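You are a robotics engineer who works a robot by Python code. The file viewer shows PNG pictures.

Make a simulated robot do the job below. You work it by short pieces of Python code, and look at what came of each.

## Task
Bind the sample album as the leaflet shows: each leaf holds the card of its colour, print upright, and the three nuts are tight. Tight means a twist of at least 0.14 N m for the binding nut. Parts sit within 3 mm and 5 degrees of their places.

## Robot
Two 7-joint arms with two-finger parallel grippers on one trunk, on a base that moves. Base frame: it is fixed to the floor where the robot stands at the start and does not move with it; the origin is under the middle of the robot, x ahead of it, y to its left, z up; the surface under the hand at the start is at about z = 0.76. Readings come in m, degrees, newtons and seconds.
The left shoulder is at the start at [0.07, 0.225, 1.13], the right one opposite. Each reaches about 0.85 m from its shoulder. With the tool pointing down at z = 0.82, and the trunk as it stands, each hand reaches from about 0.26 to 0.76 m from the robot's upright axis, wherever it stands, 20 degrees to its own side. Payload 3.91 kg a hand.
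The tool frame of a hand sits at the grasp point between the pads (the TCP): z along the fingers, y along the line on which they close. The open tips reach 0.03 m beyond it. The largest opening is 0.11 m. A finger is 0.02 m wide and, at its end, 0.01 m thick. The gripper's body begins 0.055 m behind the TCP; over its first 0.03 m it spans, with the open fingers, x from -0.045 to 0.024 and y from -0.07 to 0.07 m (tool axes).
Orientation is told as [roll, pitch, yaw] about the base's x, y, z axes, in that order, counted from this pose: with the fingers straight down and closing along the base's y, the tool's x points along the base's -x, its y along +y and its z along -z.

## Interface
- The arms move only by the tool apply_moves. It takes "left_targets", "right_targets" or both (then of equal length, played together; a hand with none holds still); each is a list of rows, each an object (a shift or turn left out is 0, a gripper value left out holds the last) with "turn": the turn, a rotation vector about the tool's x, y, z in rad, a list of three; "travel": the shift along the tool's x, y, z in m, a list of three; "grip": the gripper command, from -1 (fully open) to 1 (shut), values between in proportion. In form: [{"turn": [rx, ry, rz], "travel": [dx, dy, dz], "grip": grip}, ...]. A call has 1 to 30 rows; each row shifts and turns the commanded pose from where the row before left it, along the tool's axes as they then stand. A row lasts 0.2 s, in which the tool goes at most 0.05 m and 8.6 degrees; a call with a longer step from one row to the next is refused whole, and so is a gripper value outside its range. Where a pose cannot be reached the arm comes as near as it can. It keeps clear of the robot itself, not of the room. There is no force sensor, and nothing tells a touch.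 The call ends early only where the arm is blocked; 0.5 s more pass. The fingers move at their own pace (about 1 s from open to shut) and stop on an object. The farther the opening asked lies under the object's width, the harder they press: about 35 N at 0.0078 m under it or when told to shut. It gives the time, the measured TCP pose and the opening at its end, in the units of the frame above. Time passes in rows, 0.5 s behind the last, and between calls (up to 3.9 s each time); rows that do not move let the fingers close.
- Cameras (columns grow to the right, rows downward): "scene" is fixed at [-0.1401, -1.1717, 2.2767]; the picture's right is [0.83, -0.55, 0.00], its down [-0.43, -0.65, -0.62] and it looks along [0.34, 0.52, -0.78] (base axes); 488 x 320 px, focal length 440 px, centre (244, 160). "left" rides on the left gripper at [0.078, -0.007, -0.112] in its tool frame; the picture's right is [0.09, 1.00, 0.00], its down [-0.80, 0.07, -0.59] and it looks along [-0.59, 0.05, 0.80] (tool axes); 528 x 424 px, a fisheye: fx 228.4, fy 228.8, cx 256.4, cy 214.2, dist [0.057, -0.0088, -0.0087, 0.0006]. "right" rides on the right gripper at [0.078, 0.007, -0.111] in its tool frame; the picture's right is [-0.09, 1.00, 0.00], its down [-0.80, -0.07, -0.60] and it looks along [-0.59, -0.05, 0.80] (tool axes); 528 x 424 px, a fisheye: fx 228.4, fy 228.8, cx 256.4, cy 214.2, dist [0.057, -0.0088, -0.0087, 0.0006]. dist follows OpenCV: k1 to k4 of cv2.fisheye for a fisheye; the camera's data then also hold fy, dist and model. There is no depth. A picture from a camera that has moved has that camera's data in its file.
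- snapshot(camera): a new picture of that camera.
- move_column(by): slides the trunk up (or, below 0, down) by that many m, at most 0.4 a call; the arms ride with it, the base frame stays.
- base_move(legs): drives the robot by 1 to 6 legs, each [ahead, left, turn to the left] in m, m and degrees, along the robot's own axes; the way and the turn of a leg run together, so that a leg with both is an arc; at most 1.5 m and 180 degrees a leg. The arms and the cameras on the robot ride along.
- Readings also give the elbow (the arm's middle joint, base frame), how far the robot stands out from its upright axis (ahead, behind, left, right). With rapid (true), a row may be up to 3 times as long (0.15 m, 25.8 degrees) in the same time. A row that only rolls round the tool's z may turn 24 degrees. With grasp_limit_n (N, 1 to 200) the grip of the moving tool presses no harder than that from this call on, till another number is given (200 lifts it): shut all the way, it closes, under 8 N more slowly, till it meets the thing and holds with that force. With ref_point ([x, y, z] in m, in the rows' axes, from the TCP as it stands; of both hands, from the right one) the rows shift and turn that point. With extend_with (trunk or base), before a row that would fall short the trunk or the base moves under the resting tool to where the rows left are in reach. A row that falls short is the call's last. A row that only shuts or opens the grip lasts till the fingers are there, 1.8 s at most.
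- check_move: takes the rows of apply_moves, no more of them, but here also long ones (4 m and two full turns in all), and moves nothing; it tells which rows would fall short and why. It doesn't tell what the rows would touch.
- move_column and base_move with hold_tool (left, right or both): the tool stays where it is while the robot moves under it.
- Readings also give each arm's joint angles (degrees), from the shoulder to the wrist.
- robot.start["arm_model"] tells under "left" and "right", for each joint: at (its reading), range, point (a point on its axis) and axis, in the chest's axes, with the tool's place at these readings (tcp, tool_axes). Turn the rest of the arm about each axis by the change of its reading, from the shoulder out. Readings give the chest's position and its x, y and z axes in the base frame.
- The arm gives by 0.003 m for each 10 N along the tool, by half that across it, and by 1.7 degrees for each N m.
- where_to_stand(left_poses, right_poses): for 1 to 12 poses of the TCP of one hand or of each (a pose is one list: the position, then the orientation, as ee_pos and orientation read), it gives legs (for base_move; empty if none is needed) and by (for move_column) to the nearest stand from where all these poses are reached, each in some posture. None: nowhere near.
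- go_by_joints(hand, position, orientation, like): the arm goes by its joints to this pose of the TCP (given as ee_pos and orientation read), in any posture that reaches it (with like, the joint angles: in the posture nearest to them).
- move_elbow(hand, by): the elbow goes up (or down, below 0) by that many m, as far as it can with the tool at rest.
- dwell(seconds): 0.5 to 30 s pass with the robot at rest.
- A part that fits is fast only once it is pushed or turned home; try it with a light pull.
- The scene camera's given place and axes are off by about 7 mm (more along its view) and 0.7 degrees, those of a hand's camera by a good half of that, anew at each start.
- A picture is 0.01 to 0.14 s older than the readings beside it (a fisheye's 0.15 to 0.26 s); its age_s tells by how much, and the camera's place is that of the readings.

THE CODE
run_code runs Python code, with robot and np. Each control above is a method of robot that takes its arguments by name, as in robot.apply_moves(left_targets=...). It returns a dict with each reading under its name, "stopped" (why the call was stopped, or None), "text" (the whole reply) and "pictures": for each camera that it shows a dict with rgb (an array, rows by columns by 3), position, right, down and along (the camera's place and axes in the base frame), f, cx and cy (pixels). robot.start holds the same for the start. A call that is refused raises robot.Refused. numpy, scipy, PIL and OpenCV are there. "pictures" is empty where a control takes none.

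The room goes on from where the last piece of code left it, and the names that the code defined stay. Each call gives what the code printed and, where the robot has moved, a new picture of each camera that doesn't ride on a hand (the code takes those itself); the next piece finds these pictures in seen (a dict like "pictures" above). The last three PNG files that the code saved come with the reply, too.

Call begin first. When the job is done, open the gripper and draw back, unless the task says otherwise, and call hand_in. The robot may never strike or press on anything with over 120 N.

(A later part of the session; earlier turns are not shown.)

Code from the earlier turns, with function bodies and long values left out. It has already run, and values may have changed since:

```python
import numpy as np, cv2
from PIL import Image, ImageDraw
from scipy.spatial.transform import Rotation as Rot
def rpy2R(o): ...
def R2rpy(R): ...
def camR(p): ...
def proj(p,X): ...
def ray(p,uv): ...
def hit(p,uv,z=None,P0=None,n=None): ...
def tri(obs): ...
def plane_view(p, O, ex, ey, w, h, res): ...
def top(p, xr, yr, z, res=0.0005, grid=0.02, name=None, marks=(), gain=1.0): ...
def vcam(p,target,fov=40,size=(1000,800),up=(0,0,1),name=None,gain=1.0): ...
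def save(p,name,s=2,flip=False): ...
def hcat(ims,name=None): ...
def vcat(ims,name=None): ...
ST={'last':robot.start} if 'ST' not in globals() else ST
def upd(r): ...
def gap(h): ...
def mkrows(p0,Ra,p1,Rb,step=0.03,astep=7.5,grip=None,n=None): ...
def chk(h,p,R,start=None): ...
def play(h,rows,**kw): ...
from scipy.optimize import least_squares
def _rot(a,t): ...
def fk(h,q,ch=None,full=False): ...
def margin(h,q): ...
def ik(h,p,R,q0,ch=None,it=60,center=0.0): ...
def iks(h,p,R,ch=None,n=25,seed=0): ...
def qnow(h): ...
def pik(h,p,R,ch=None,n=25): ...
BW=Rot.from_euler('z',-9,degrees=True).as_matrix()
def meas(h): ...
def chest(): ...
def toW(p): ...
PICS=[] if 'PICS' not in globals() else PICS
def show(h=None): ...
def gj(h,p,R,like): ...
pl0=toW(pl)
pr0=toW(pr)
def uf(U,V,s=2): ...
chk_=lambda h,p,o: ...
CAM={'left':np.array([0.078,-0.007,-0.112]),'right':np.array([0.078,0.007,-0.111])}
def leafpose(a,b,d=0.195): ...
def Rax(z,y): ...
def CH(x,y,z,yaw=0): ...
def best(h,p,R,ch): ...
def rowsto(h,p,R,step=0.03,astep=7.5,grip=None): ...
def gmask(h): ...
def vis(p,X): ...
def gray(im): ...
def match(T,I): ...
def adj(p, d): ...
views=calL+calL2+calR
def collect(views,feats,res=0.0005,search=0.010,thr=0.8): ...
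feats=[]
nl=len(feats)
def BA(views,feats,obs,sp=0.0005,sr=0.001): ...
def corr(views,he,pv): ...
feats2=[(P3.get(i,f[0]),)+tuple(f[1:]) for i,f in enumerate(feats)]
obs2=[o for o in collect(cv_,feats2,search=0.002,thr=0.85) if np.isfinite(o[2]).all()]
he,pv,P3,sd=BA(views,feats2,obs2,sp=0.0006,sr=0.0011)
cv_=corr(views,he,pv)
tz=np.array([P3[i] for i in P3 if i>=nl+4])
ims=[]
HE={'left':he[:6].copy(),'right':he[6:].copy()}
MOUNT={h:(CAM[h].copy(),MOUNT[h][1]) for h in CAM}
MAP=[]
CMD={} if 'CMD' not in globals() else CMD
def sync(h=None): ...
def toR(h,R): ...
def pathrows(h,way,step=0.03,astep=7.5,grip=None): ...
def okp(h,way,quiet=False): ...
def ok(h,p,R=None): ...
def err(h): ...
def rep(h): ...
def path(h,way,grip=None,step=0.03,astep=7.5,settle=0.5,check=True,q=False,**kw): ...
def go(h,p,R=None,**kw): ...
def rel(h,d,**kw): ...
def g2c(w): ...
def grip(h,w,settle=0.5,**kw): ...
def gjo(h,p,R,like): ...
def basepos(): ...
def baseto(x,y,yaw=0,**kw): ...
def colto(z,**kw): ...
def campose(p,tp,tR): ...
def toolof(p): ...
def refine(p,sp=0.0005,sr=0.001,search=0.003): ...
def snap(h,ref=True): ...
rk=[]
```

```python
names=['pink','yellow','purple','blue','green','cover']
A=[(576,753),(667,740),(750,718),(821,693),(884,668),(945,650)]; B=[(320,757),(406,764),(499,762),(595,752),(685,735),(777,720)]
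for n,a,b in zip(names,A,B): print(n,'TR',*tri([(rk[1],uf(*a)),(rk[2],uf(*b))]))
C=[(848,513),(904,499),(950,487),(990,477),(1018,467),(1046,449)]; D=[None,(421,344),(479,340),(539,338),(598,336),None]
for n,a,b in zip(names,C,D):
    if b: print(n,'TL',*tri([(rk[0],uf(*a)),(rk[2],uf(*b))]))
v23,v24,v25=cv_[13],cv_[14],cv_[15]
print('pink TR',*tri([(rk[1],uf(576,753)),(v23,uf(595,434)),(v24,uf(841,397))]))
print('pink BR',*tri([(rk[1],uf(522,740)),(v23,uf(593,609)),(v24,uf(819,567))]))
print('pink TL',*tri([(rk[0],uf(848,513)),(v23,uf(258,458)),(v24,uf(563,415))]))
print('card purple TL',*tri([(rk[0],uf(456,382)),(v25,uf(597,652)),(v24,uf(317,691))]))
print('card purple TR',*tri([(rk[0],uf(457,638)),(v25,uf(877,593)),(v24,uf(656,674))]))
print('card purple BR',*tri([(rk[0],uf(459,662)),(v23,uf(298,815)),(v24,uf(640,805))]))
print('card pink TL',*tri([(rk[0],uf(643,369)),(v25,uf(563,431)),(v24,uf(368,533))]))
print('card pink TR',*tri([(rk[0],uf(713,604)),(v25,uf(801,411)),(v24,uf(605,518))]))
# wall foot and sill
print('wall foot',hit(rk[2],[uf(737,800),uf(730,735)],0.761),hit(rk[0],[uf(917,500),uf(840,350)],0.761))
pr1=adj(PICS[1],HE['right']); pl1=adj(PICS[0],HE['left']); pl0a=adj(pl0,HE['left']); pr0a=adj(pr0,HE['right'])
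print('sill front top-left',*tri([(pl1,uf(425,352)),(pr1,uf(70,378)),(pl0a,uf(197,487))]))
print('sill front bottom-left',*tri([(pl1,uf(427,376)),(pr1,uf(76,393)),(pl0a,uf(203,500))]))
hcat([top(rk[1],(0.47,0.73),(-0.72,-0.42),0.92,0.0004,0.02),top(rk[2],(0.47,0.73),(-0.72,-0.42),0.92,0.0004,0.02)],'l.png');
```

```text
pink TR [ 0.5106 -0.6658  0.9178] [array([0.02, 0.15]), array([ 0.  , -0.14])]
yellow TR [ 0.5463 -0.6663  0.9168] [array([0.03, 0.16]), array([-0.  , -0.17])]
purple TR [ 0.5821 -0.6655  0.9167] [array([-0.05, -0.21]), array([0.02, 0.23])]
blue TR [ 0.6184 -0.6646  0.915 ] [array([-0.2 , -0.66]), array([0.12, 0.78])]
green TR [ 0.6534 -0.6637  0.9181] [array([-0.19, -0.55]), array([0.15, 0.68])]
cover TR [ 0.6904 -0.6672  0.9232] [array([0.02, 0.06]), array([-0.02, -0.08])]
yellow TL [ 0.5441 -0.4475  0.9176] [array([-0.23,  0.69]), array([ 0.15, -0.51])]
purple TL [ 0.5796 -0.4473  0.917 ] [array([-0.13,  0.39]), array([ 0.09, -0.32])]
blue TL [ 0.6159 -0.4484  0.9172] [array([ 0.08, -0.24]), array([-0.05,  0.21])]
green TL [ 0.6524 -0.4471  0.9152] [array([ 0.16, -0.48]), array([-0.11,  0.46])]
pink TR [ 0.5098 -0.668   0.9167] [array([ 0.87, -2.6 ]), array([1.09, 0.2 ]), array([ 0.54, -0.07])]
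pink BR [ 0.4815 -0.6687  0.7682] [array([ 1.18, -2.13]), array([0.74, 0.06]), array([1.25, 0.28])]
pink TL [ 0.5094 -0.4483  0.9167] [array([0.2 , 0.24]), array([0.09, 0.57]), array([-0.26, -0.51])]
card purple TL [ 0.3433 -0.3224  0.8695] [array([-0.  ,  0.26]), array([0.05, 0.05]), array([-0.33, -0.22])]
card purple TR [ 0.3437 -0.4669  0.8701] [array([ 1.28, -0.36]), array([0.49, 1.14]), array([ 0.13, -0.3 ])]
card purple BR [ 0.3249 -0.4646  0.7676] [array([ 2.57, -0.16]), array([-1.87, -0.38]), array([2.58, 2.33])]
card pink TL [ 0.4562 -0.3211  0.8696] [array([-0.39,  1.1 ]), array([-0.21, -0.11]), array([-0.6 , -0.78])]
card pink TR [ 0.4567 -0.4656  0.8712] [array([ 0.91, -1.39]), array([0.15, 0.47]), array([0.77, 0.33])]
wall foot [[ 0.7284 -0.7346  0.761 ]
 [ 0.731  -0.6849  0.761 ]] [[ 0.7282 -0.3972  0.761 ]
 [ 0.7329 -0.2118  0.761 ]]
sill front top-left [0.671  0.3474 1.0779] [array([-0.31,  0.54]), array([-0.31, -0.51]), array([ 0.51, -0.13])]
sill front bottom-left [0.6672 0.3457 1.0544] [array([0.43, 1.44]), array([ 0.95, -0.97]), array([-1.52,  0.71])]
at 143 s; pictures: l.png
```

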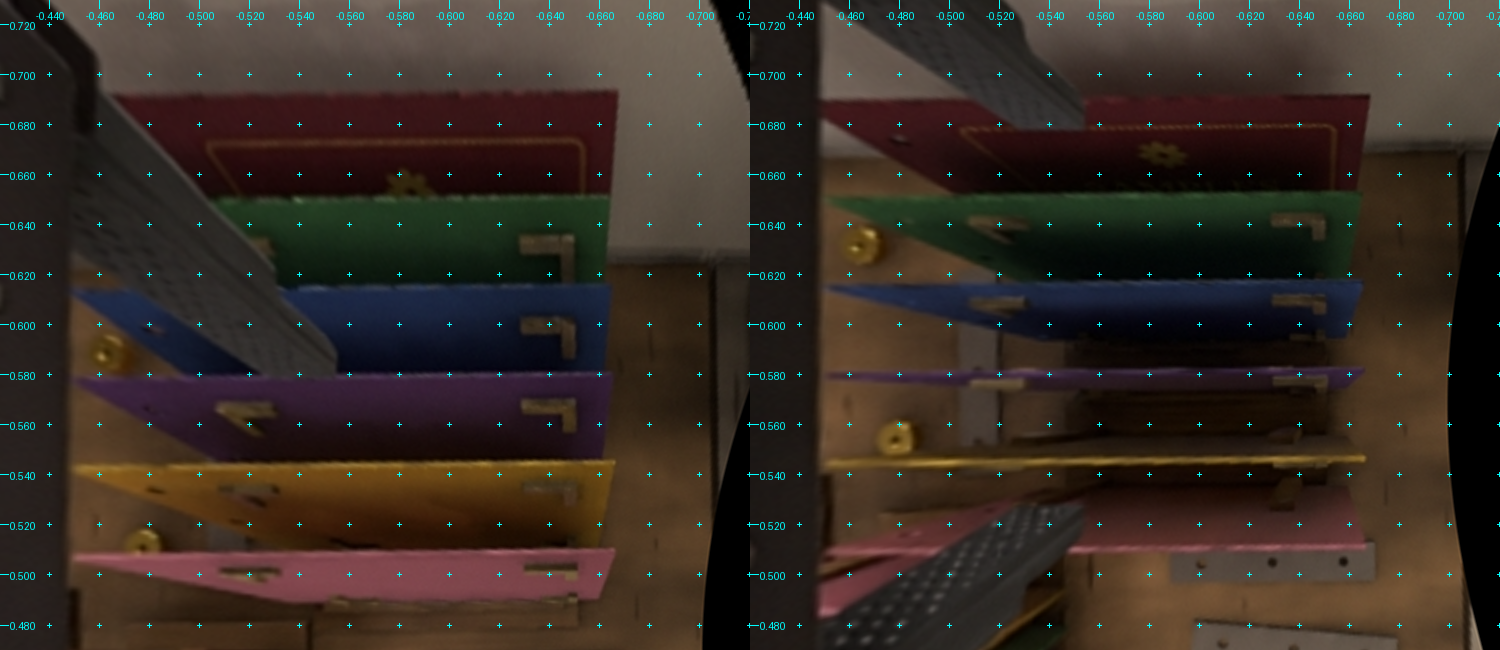

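```python
path('right',[([0.5,-0.57,1.02],None),([0.33,-0.52,1.05],None)],grip=g2c(0.02))
show('left')
path('left',[([0.35,-0.05,1.06],Rax([0,-0.5,-0.85],[1,0,0])),([0.33,-0.33,1.13],Rax([0,-1,-0.1],[1,0,0]))])
g1=snap('left',False); r1=meas('right')
go('right',[0.33,-0.52,1.05],[0,0,180])
g2=snap('left',False); r2=meas('right')
def toolview(g,r,axis,name=None,off=0,w=0.24,hh=0.36):
    p,R=r
    exx=R[:,1] if axis=='y' else R[:,0]; n=R[:,0] if axis=='y' else R[:,1]
    res=0.0004; im=plane_view(g,p-R[:,2]*0.13+n*off,exx,R[:,2],w,hh,res); I=Image.fromarray(im); D=ImageDraw.Draw(I)
    for a in np.arange(-0.1,0.101,0.02):
        D.text((a/res+I.width/2-10,0),'%.0f'%(a*1000),fill=(0,255,255))
        for b in np.arange(-0.3,0.05,0.02):
            u=a/res+I.width/2; v=(b+0.13)/res+I.height/2; D.line([(u-2,v),(u+2,v)],fill=(0,255,255)); D.line([(u,v-2),(u,v+2)],fill=(0,255,255))
            if a<-0.099: D.text((0,v-5),'%.0f'%(b*1000),fill=(0,255,255))
    return I
hcat([toolview(g1,r1,'y'),toolview(g2,r2,'x')],'l.png'); save(g1,'r.png',2,True)
```

```text
R [ 0.33 -0.52  1.05] err [ 1.6 -1.5 -1.2] deg [ 0.1  0.2 -0.1] q [  92   54 -110  126  -74   -9   71] gap 0.0198
left t=145.6 [0.3785 0.1002 0.997 ] [ -0.   -0.3 -89.9] gap 0.1099 q [ 76.  79. -98.  99. -68.  -6.  19.] elb [0.12 0.19 1.37]
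L [ 0.33 -0.33  1.13] err [ 0.  -0.8 -0.6] deg [ 0.3  0.1 -0.3] q [ 57  63 -97 121  -2  28  50] gap 0.1099
R [ 0.33 -0.52  1.05] err [ 2.6 -0.3 -0.8] deg [ 0.1  0.1 -0. ] q [ 100   51 -118  127  -70   -7  -17] gap 0.0198
at 154 s; pictures: scene, l.png, r.png
```

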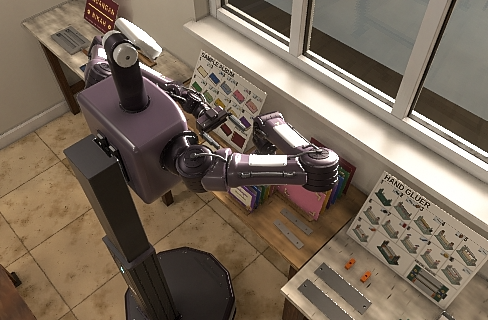

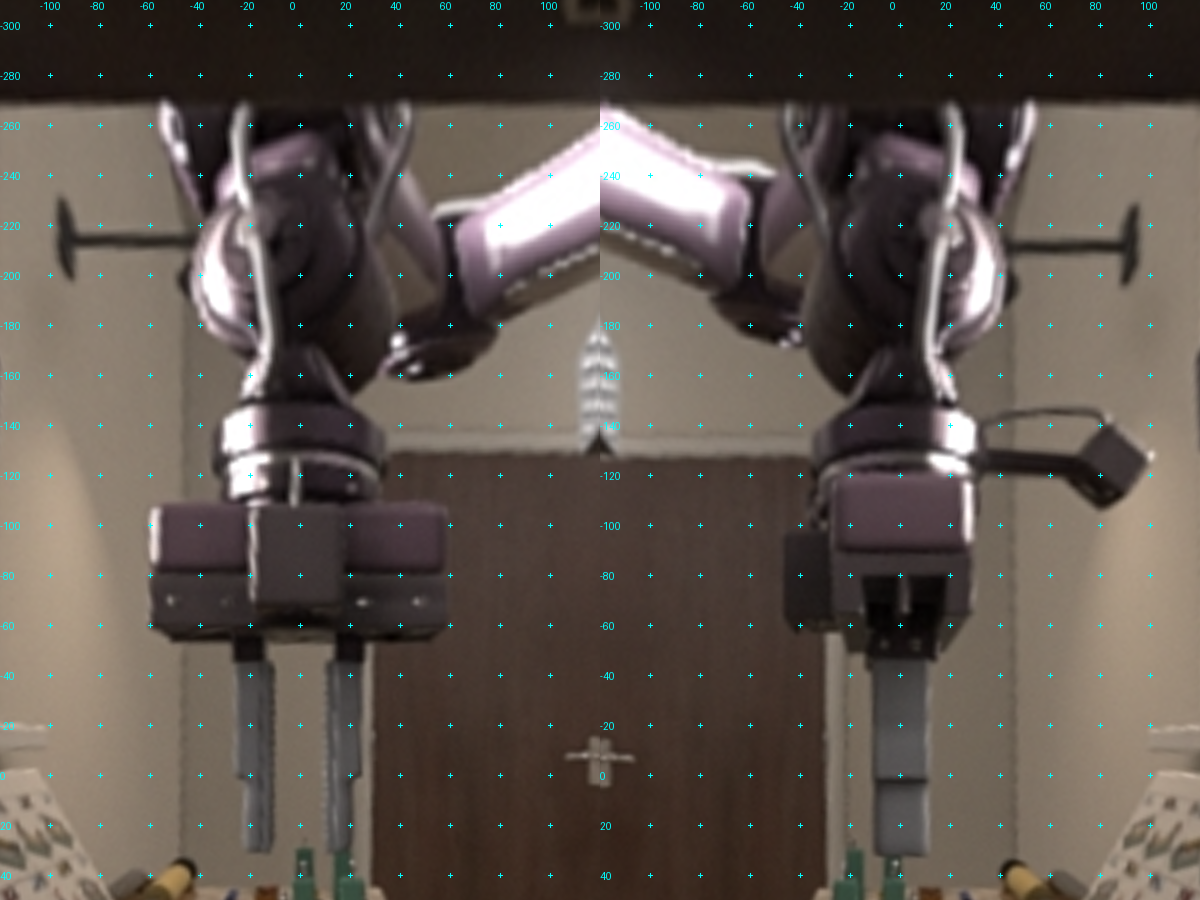

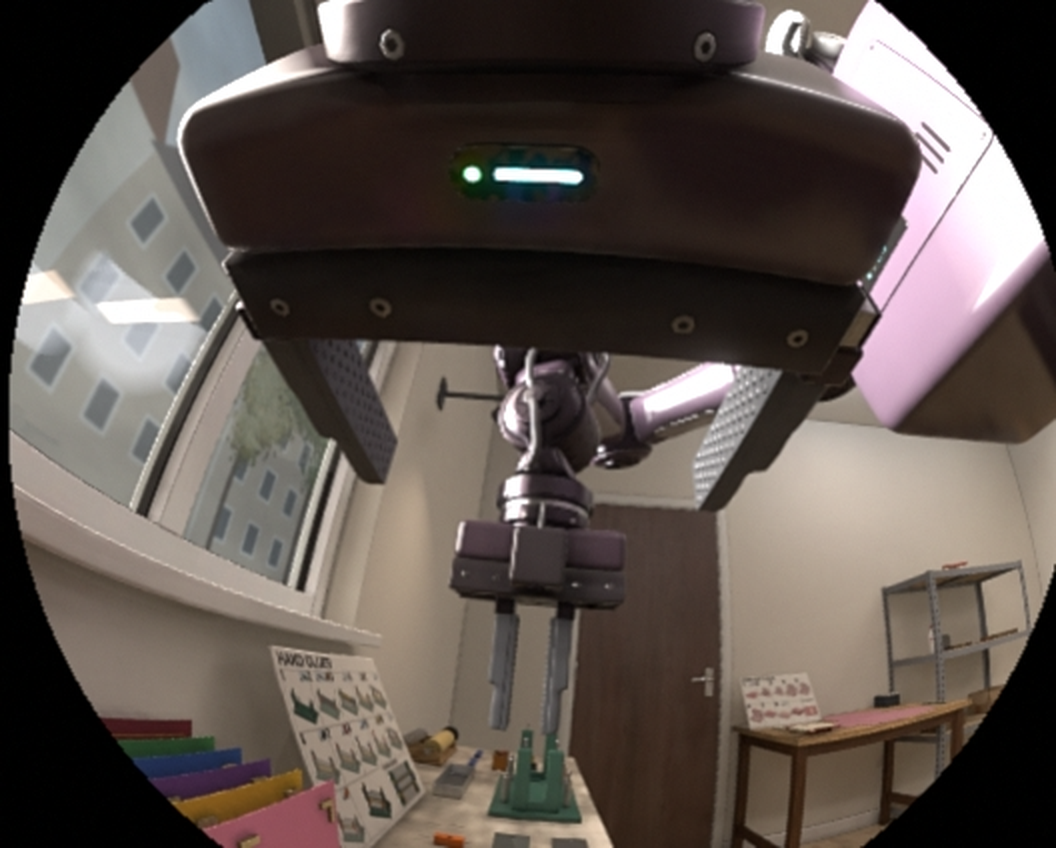

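```python
go('right',[0.30,-0.62,1.05],[0,0,120])
Rs=Rax([0,-0.7,-0.7],[1,0,0])
path('left',[([0.42,-0.35,1.02],Rs),([0.53,-0.375,0.95],Rs)])
s1=snap('left')
go('left',[0.54,-0.39,0.905],Rs)
s2=snap('left')
save(s1,'l.png',2,True)
vcam(s2,[0.58,-0.5,0.80],60,(1200,900),name='r.png',gain=1.5);
vcam(g1,[0.68,-0.6,1.0],60,(1000,800),name='s.png');
```

```text
R [ 0.3  -0.62  1.05] err [ 0.2 -0.5 -1.7] deg [0.3 0.2 0.4] q [ 100   77 -118  131  -74  -10   22] gap 0.0198
L [ 0.53  -0.375  0.95 ] err [ 0.5 -2.  -0.5] deg [-0.3 -0.1 -0.2] q [  68   18 -102   61  -31   23   47] gap 0.1099
L [ 0.54  -0.39   0.905] err [-0.3 -1.4  1. ] deg [-0.3 -0.1 -0.2] q [  65   10 -104   48  -29   28   45] gap 0.1099
at 163 s; pictures: scene, l.png, r.png, s.png
```

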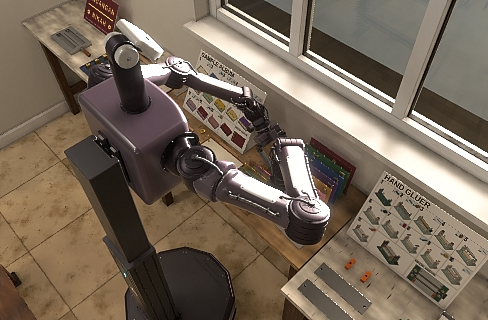

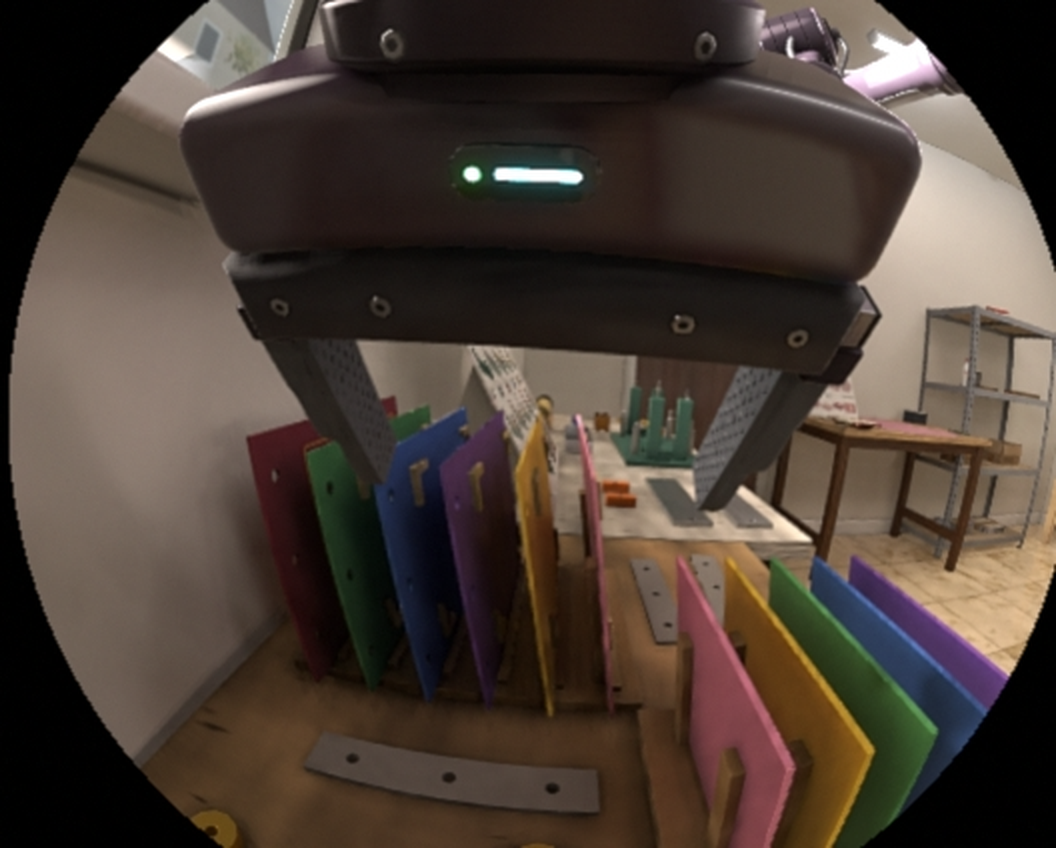

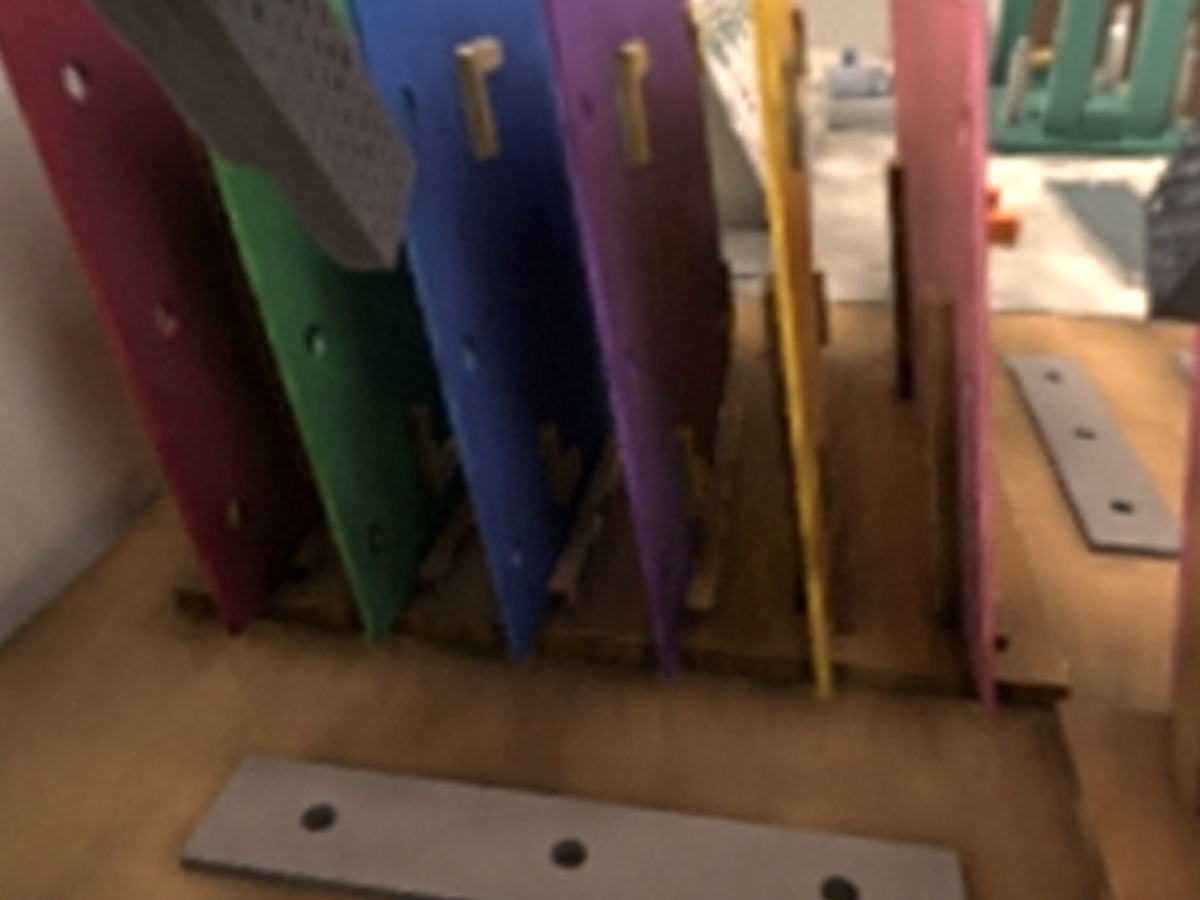

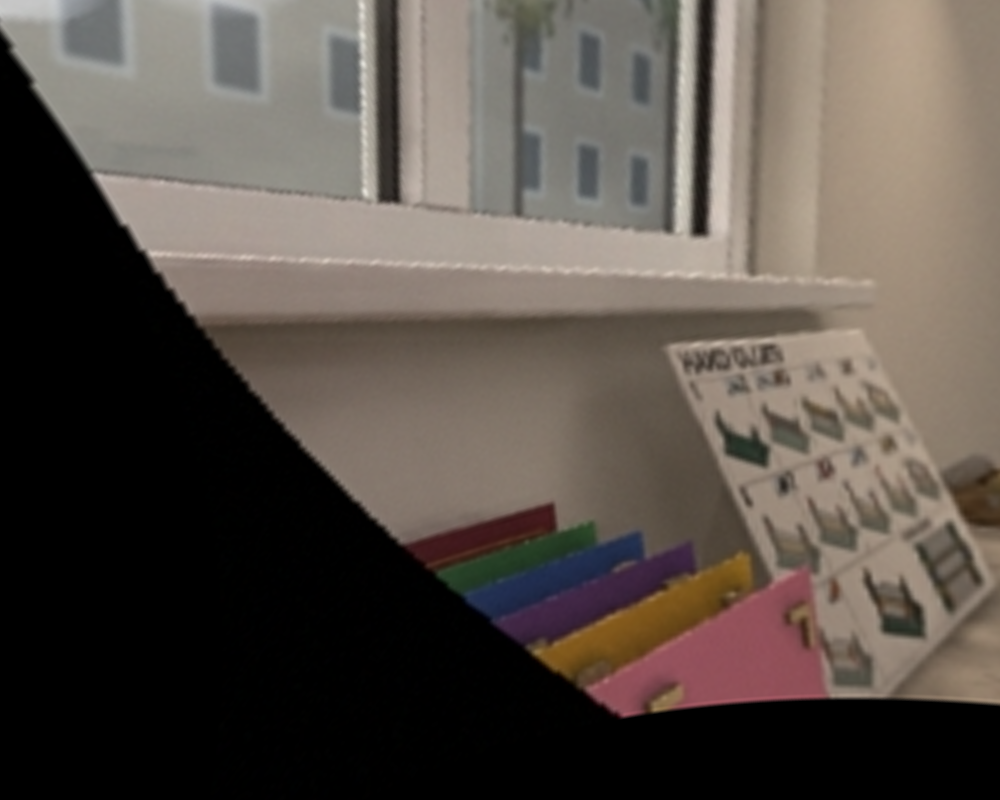

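```python
ALB=np.radians(0.75)
ims=[]
for v in [g1,s1,s2,rk[1],rk[2],pr0a,pr1]:
    yc=v['position'][1]-(0.12 if v['h']=='left' else 0.0)+(0.08 if v is rk[1] or v is rk[2] else 0)
    if v is pr0a or v is pr1: yc=-0.3 if v is pr0a else -0.32
    im=plane_view(v,[0.668-(yc-0.35)*ALB,yc,1.065],[ALB,-1,0],[0,0,-1],0.05,0.16,0.00025)
    I=Image.fromarray(im); D=ImageDraw.Draw(I)
    for z in np.arange(0.99,1.14,0.01): vv=(1.065-z)/0.00025+320; D.line([(0,vv),(12,vv)],fill=(255,0,0)); D.text((14,vv-5),'%.2f'%z,fill=(255,0,0))
    ims.append(I); print(v['position'])
hcat(ims,'l.png')
def side(v,y,xr,zr,res=0.00025,gain=1.0):
    im=plane_view(v,[(xr[0]+xr[1])/2,y,(zr[0]+zr[1])/2],[-1,0,0],[0,0,-1],xr[1]-xr[0],zr[1]-zr[0],res)
    I=Image.fromarray(np.clip(im*float(gain),0,255).astype(np.uint8)); D=ImageDraw.Draw(I)
    for x in np.arange(np.ceil(xr[0]/0.01)*0.01,xr[1],0.01):
        u=(xr[1]-x)/res; D.text((u-10,0),'%.2f'%x,fill=(0,255,255))
        for z in np.arange(np.ceil(zr[0]/0.01)*0.01,zr[1],0.01):
            w=(zr[1]-z)/res; D.line([(u-2,w),(u+2,w)],fill=(0,255,255)); D.line([(u,w-2),(u,w+2)],fill=(0,255,255)); D.text((0,w-5),'%.2f'%z,fill=(0,255,255))
    return I
side(s1,-0.4475,(0.42,0.74),(0.75,0.94),gain=1.3).save('r.png')
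side(s2,-0.4475,(0.42,0.74),(0.75,0.94),gain=1.3).save('s.png')
```

```text
[ 0.3247 -0.2096  1.0624]
[ 0.5244 -0.2407  0.9728]
[ 0.5332 -0.2543  0.9292]
[ 0.5003 -0.65    1.1095]
[ 0.5998 -0.6486  1.1075]
Traceback (most recent call last):
  File "code33", line 5, in <module>
    yc=v['position'][1]-(0.12 if v['h']=='left' else 0.0)+(0.08 if v is rk[1] or v is rk[2] else 0)
                                 ~^^^^^
KeyError: 'h'
at 163 s; pictures: none, as the robot has not moved
```

```python
pr0a['h']='right'; pl0a['h']='left'
ims=[]
for v,yc in [(g1,-0.33),(s1,-0.36),(s2,-0.37),(rk[1],-0.60),(rk[2],-0.62),(pr0a,-0.3),(pr1,-0.32)]:
    im=plane_view(v,[0.668-(yc-0.35)*ALB,yc,1.065],[ALB,-1,0],[0,0,-1],0.05,0.16,0.00025)
    I=Image.fromarray(im); D=ImageDraw.Draw(I)
    for z in np.arange(0.99,1.14,0.01): vv=(1.065-z)/0.00025+320; D.line([(0,vv),(12,vv)],fill=(255,0,0)); D.text((14,vv-5),'%.2f'%z,fill=(255,0,0))
    ims.append(I); print(v['position'])
hcat(ims,'l.png')
def side(v,y,xr,zr,res=0.00025,gain=1.0):
    im=plane_view(v,[(xr[0]+xr[1])/2,y,(zr[0]+zr[1])/2],[-1,0,0],[0,0,-1],xr[1]-xr[0],zr[1]-zr[0],res)
    I=Image.fromarray(np.clip(im*float(gain),0,255).astype(np.uint8)); D=ImageDraw.Draw(I)
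    for x in np.arange(np.ceil(xr[0]/0.01)*0.01,xr[1],0.01):
        u=(xr[1]-x)/res; D.text((u-10,0),'%.2f'%x,fill=(0,255,255))
        for z in np.arange(np.ceil(zr[0]/0.01)*0.01,zr[1],0.01):
            w=(zr[1]-z)/res; D.line([(u-2,w),(u+2,w)],fill=(0,255,255)); D.line([(u,w-2),(u,w+2)],fill=(0,255,255)); D.text((0,w-5),'%.2f'%z,fill=(0,255,255))
    return I
side(s1,-0.4475,(0.42,0.74),(0.75,0.94),gain=1.3).save('r.png')
side(s2,-0.4475,(0.42,0.74),(0.75,0.94),gain=1.3).save('s.png')
```

```text
[ 0.3247 -0.2096  1.0624]
[ 0.5244 -0.2407  0.9728]
[ 0.5332 -0.2543  0.9292]
[ 0.5003 -0.65    1.1095]
[ 0.5998 -0.6486  1.1075]
[ 0.2806 -0.4838  1.4741]
[ 0.1901 -0.3014  1.1774]
at 163 s; pictures: l.png, r.png, s.png
```

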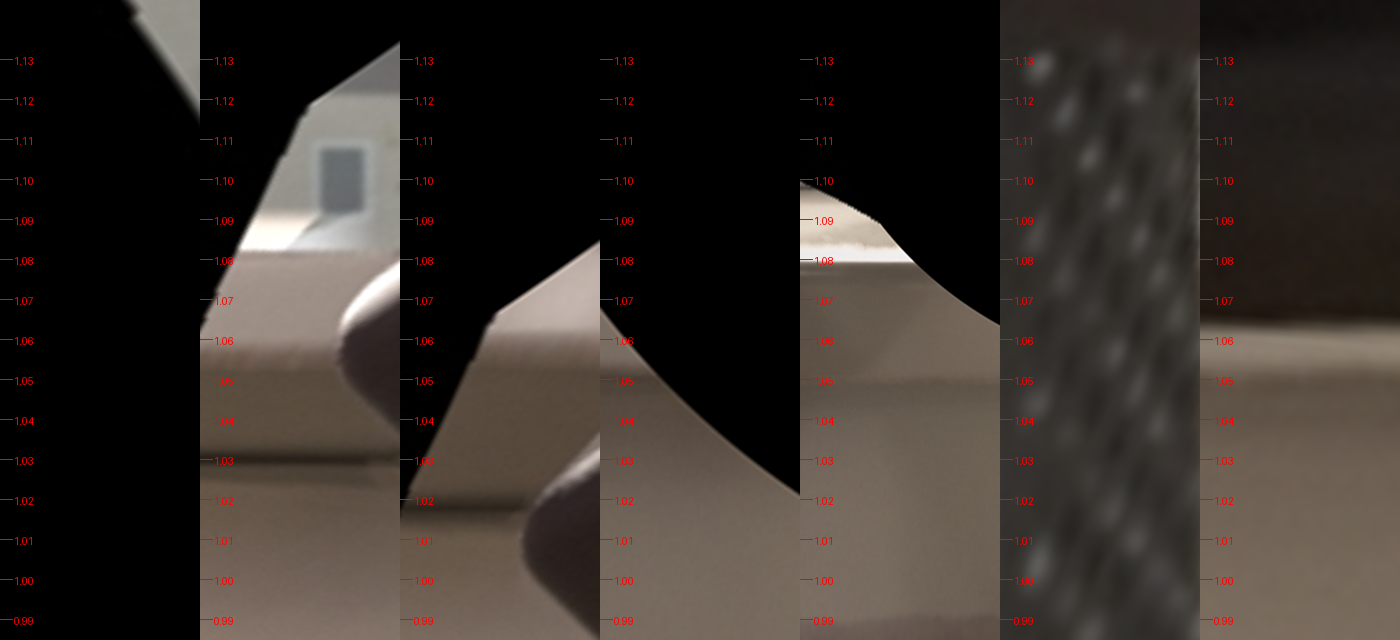

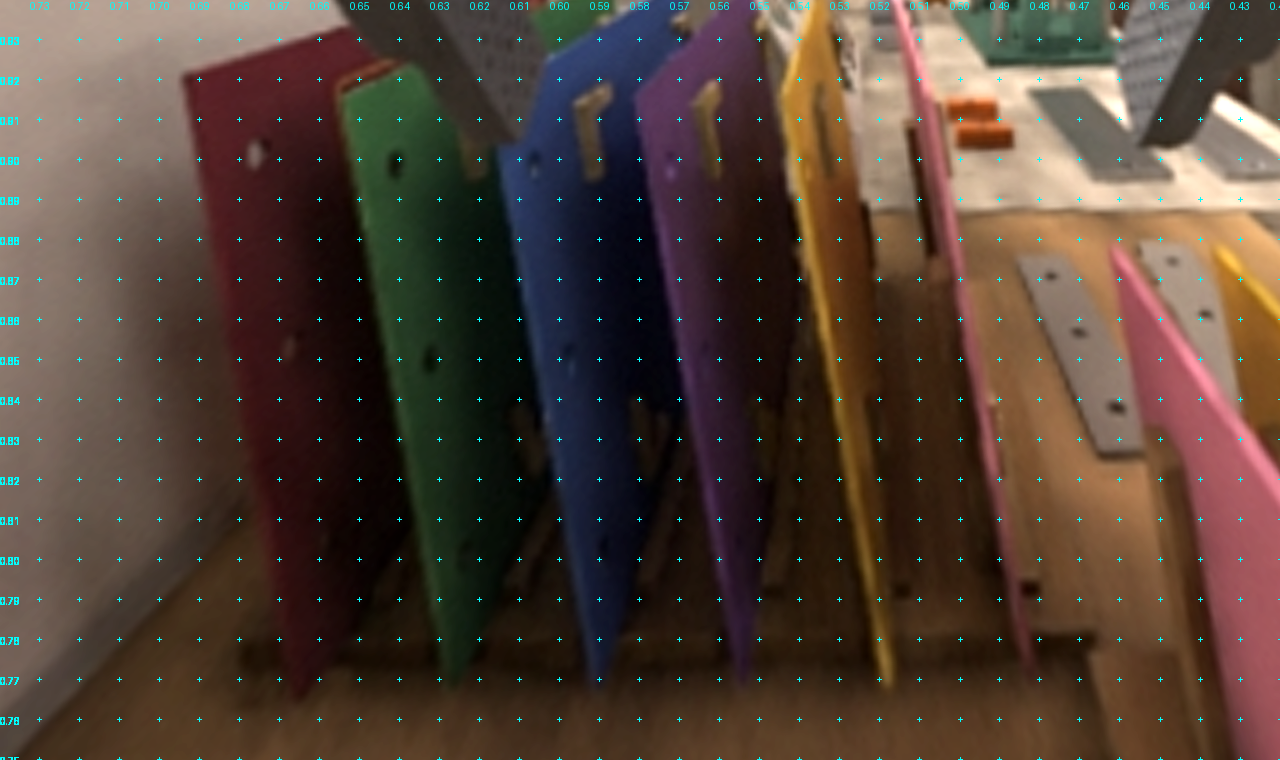

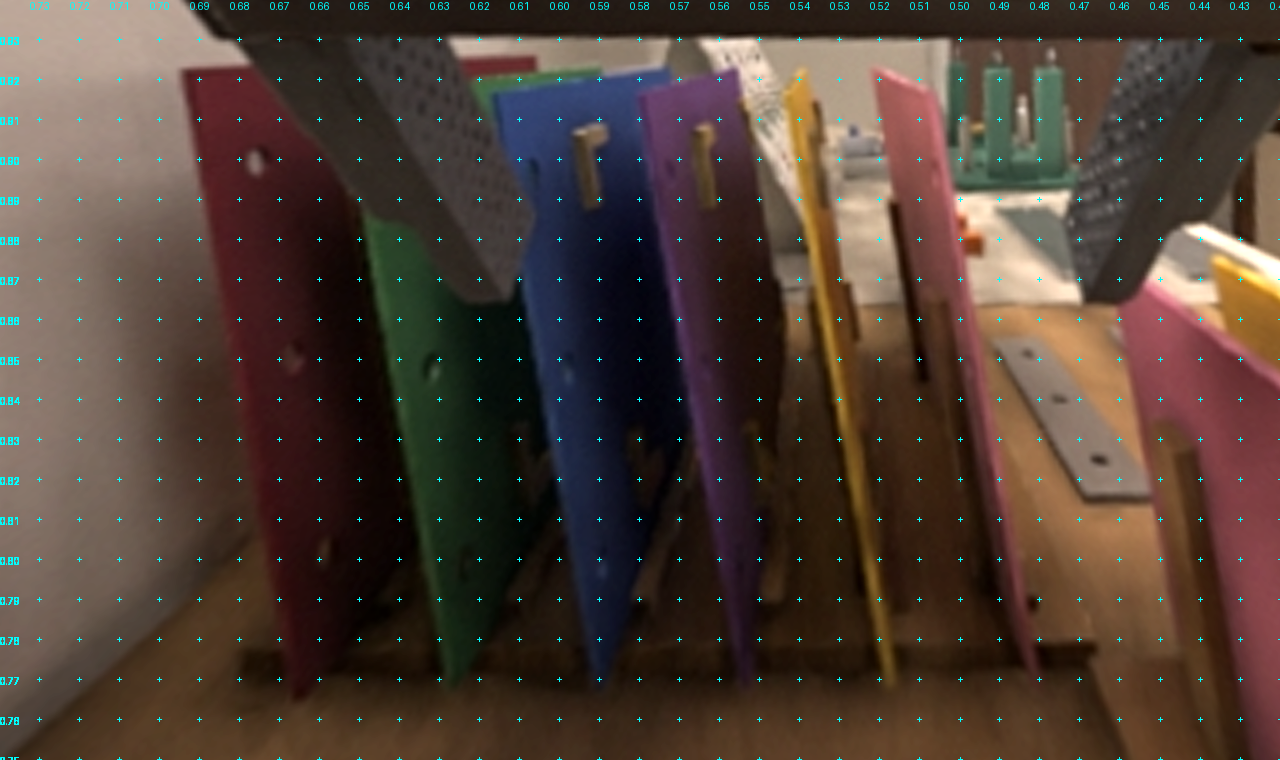

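```python
RZ=Rot.from_euler('z',ALB).as_matrix()
def Rrack(phi):
    f=np.radians(phi); return RZ@Rax([-np.sin(f),0,-np.cos(f)],[-np.cos(f),0,np.sin(f)])
def tipP(T,R): return np.array(T,float)-R[:,2]*0.03
path('left',[([0.50,-0.36,0.98],Rs),([0.36,-0.22,1.05],Rs),([0.31,-0.15,1.04],Rax([0,-1,0],[1,0,0]))])
def simq(h,way,q0=None,ch=None):
    q=qnow(h) if q0 is None else q0
    for p,R in way:
        q,e=ik(h,p,toR(h,R),q,ch,it=40,center=0.3); print(np.round(p,3),np.round(q).astype(int),'m',round(margin(h,q).min()),'e',round(e,4))
    return q
RH_R=Rax([0,1,0],[-1,0,0])
simq('right',[(tipP([0.615,-0.557,0.897],Rrack(0)),Rrack(0)),([0.597,-0.557,1.10],Rrack(0)),([0.35,-0.5,1.12],Rrack(0)),([0.31,-0.42,1.08],RH_R)])
RP=Rax([1,0,0],[0,0,-1])
print(); simq('left',[([0.31,-0.25,1.04],Rax([0,-1,0],[1,0,0])),([0.29,-0.2,0.95],Rax([1,-1,0],[0.5,0.5,-0.7])),([0.31,-0.2,0.83],RP),([0.31,-0.2,0.79],RP)],ch=CH(-0.1,-0.28,1.28))
print(); pik('left',[0.31,-0.2,0.80],RP,CH(-0.1,-0.28,1.28)); print(); pik('right',[0.39,-0.14,0.89],rpy2R([0,0,270]),CH(-0.1,-0.28,1.28))
```

```text
L [ 0.31 -0.15  1.04] err [-0.7  0.2 -1. ] deg [-0.   0.1  0.3] q [  45   75 -100  102    6   64   40] gap 0.1099
[ 0.615 -0.557  0.927] [  79    6 -134   26  -55   33   34] m 13 e 0.0
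[ 0.597 -0.557  1.1  ] [ 104   22 -125   59  -70   26   37] m 14 e 0.0
[ 0.35 -0.5   1.12] [ 118   46 -121  128  -70    9   78] m 14 e 0.0
[ 0.31 -0.42  1.08] [ 43  72 -92 113   1  49  41] m 31 e 0.0

[ 0.31 -0.25  1.04] [ 48  60 -81 109  -6  41  52] m 35 e 0.0
[ 0.29 -0.2   0.95] [  4  60 -68 116  31  14  80] m 28 e 0.0
[ 0.31 -0.2   0.83] [-20   8 -43  86  47  23 102] m 31 e 0.0
[ 0.31 -0.2   0.79] [-19   3 -38  75  43  30 104] m 26 e 0.0

  q [-20.   4. -38.  78.  43.  28. 103.] m 27 elbow [-0.12 -0.04  0.99] wrist [ 0.12 -0.2   0.8 ]
  q [  57.   -1. -147.   77.  -47. -113.  -74.] m 0 elbow [ 0.21 -0.07  1.1 ] wrist [ 0.12 -0.2   0.8 ]

  q [  70.  -23.  -78.   28.  -82.  -25. -133.] m 0 elbow [ 0.22 -0.37  1.19] wrist [ 0.39 -0.14  1.08]
at 168 s; pictures: scene
```

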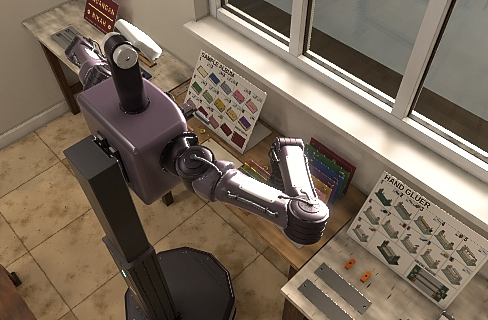

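```python
Robs=rpy2R([0,0,225]); cam=np.array([0.385,-0.075,0.995]); pobs=cam-Robs@CAM['right']; print(pobs)
for x in [-0.03,-0.1]:
  for y in [-0.16,-0.22,-0.28]:
    for yaw in [0,-15]:
      for z in [1.22,1.30]:
        ch=CH(x,y,z,yaw)
        ql,el=ik('left',[0.31,-0.2,0.80],RP,[-20,4,-38,78,43,28,103],ch,it=40,center=0.5)
        qr,er=ik('right',pobs,Robs,[85,-10,-120,70,-60,4,-52],ch,it=40,center=0.5)
        print(x,y,yaw,z,np.round(ql).astype(int),round(el,3),np.round(qr).astype(int),round(er,3))
```

```text
[ 0.3249 -0.1252  0.884 ]
-0.03 -0.16 0 1.22 [-26  -5 -52  83  52  31  91] 0.0 [ 103    3 -116  105  -62    6  -34] 0.0
-0.03 -0.16 0 1.3 [-23 -15 -38  61  44  45  95] 0.0 [  87    3 -116   96  -64   -6  -43] 0.0
-0.03 -0.16 -15 1.22 [-32  -7 -43  87  58  34  94] 0.0 [ 101  -13 -113   92  -64   10  -45] 0.0
-0.03 -0.16 -15 1.3 [-26 -16 -29  65  52  47 101] 0.0 [  83  -13 -113   82  -67   -3  -54] 0.0
-0.03 -0.22 0 1.22 [-29   4 -49  91  51  28  93] 0.0 [ 102   -8 -115   95  -63   10  -33] 0.0
-0.03 -0.22 0 1.3 [-26  -5 -39  70  44  41  99] 0.0 [  85   -8 -114   85  -66   -3  -42] 0.0
-0.03 -0.22 -15 1.22 [-36   1 -40  95  57  32  97] 0.0 [  96  -23 -109   79  -70    9  -47] 0.0
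-0.03 -0.22 -15 1.3 [-31  -8 -30  74  52  42 105] 0.0 [  77  -23 -109   69  -72   -5  -57] 0.0
-0.03 -0.28 0 1.22 [-31  12 -45  97  49  26  98] 0.0 [  99  -18 -113   82  -65   13  -34] 0.0
-0.03 -0.28 0 1.3 [-28   3 -37  77  44  37 103] 0.0 [  81  -18 -112   71  -69   -1  -45] 0.0
-0.03 -0.28 -15 1.22 [-41   9 -36 100  56  30 102] 0.0 [ 76 -23 -93  71 -84 -12 -56] 0.033
-0.03 -0.28 -15 1.3 [-35  -1 -27  80  50  41 109] 0.0 [ 55 -23 -85  60 -84 -37 -72] 0.031
-0.1 -0.16 0 1.22 [-16  -7 -50  78  52  24  93] 0.0 [ 101    2 -117   92  -63   11  -46] 0.0
-0.1 -0.16 0 1.3 [-13 -16 -36  56  43  40  96] 0.0 [  86    2 -115   82  -64    0  -54] 0.0
-0.1 -0.16 -15 1.22 [-22  -6 -40  85  56  26  95] 0.0 [  98  -17 -115   75  -66   15  -57] 0.0
-0.1 -0.16 -15 1.3 [-17 -14 -29  63  51  39 102] 0.0 [  82  -17 -112   64  -69    2  -67] 0.0
-0.1 -0.22 0 1.22 [-19   2 -47  87  49  21  95] 0.0 [ 100   -8 -116   81  -64   14  -45] 0.0
-0.1 -0.22 0 1.3 [-16  -7 -37  65  43  35 100] 0.0 [  84   -9 -114   70  -66    2  -54] 0.0
-0.1 -0.22 -15 1.22 [-27   2 -37  93  54  24  97] 0.0 [ 80 -23 -94  58 -84  -7 -70] 0.007
-0.1 -0.22 -15 1.3 [-22  -6 -28  72  49  36 105] 0.0 [ 68 -23 -97  48 -80 -15 -79] 0.037
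-0.1 -0.28 0 1.22 [-22  10 -43  93  46  19  99] 0.0 [  98  -20 -116   66  -66   18  -47] 0.0
-0.1 -0.28 0 1.3 [-19   1 -35  73  41  32 103] 0.0 [  80  -21 -112   53  -70    3  -58] 0.0
-0.1 -0.28 -15 1.22 [-32   9 -32  98  52  22 102] 0.0 [ 74 -23 -87  59 -84 -17 -70] 0.048
-0.1 -0.28 -15 1.3 [-26   1 -26  78  48  34 108] 0.0 [ 60 -23 -93  44 -81 -22 -79] 0.115
at 168 s; pictures: none, as the robot has not moved
```

```python
colto(1.29,hold_tool='both'); show()
def fix(h,n=1):
    # average fresh readings (each tiny move gives a new one) and re-base the tracked command on them
    ps_=[];Rs_=[]
    for i in range(n):
        p=snap(h,False); ps_.append(p['tcp'][0]); Rs_.append(p['tcp'][1])
    CMD[h]=(np.mean(ps_,0),Rot.from_matrix(Rs_).mean().as_matrix())
yb=-0.557
R1=Rrack(-8)
path('right',[([0.45,yb,1.02],R1),(tipP([0.57,yb,0.95],R1),R1),(tipP([0.615,yb,0.932],R1),R1)],grip=g2c(0.024))
a=snap('right'); print(a['tool'][0]-CMD['right'][0])
save(a,'l.png',2,True)
top(a,(0.54,0.70),(-0.68,-0.48),0.917,0.0002,0.01,'r.png',gain=1.5);
```

```text
chest [-0.0173 -0.3268  1.2941]
code37:2: UserWarning: Gimbal lock detected. Setting third angle to zero since it is not possible to uniquely determine all angles.
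  colto(1.29,hold_tool='both'); show()
left t=171.1 [ 0.3091 -0.15    1.0392] [-89.8 -90.    0. ] gap 0.1099 q [  55.   87. -100.  116.    1.   61.   46.] elb [0.08 0.19 1.27]
right t=171.1 [ 0.3003 -0.6196  1.0486] [  0.   -0.2 120.3] gap 0.0198 q [ 133.   77. -132.  138.  -84.    7.   27.] elb [ 0.12 -0.84  1.34]
R [ 0.6108 -0.5571  0.9617] err [ 0.7 -1.8 -0.9] deg [-0.1  0.3 -0.3] q [ 100   26 -126   66  -58   15   43] gap 0.0237
[-0.0001 -0.0016 -0.0007]
at 175 s; pictures: scene, l.png, r.png
```

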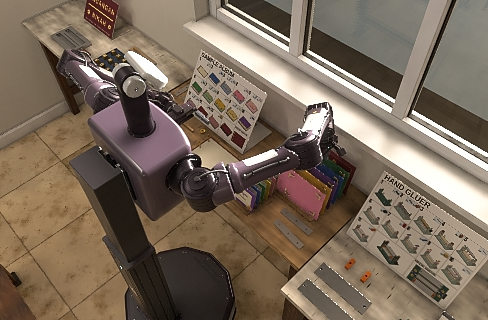

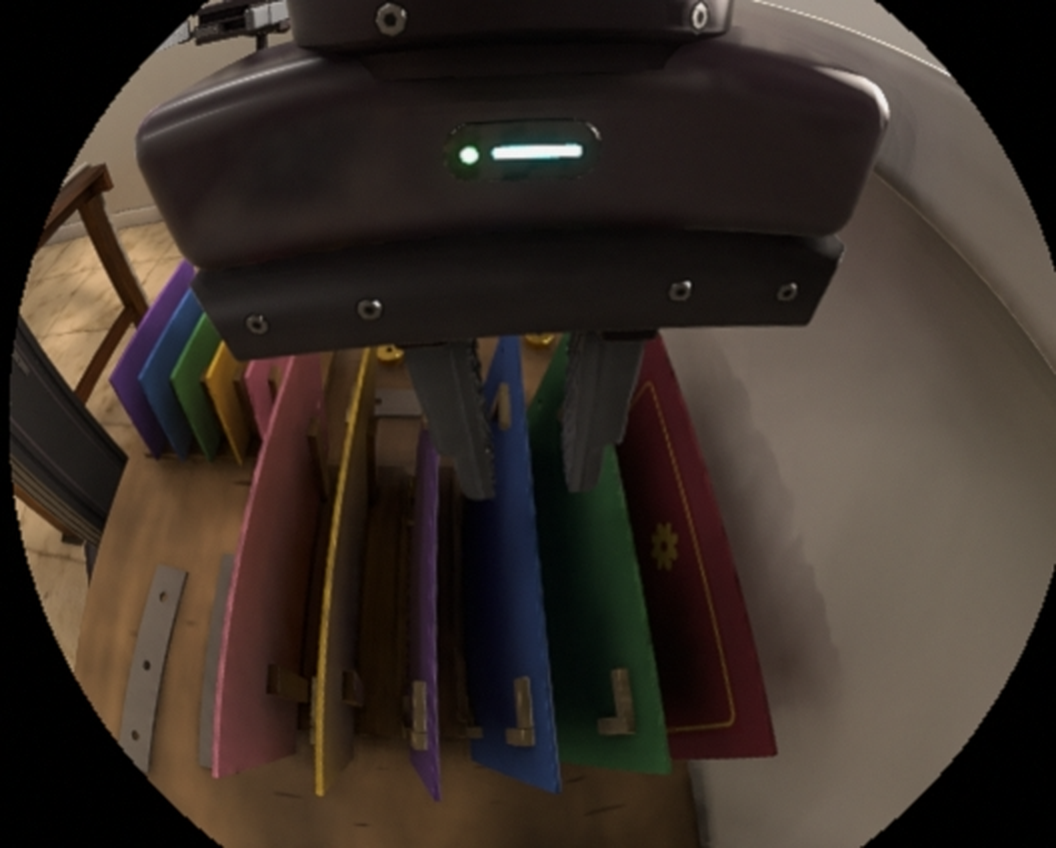

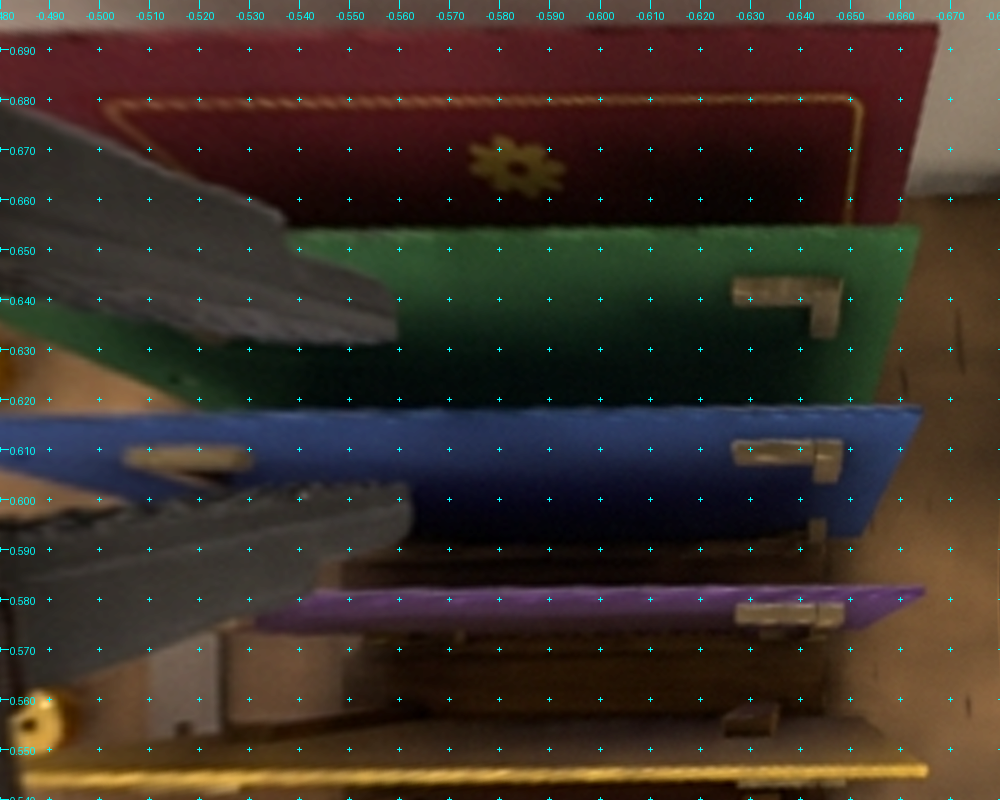

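```python
R2=Rrack(-2)
go('right',tipP([0.614,yb,0.897],R2),R2,step=0.01)
R3=Rrack(3)
go('right',tipP([0.610,yb,0.897],R3),R3,step=0.004)
grip('right',0.009)
R4=Rrack(4)
go('right',tipP([0.6012,yb,0.8975],R4),R4,step=0.003)
a=snap('right')
grip('right',0.0)
b=snap('right')
save(a,'l.png',2,True); save(b,'r.png',2,True)
```

```text
R [ 0.613 -0.557  0.927] err [ 1.9 -2.  -0.8] deg [-0.1 -0.  -0.2] q [  92   19 -124   51  -62   21   36] gap 0.0237
R [ 0.6116 -0.557   0.927 ] err [ 2.9 -1.7 -1. ] deg [-0.   0.2 -0.2] q [  90   12 -128   38  -67   31   31] gap 0.0237
grip right 0.009 -> 0.0097 err [ 0.9 -1.7 -0.6] [-0.1  0.3 -0.3]
R [ 0.6033 -0.557   0.9274] err [ 0.1 -2.3 -0.2] deg [-0.1  0.1 -0.2] q [  91   14 -127   43  -68   29   32] gap 0.0097
grip right 0.0 -> 0.0009 err [-0.2 -2.1  0.2] [-0.2  0.2 -0.2]
at 183 s; pictures: scene, l.png, r.png
```

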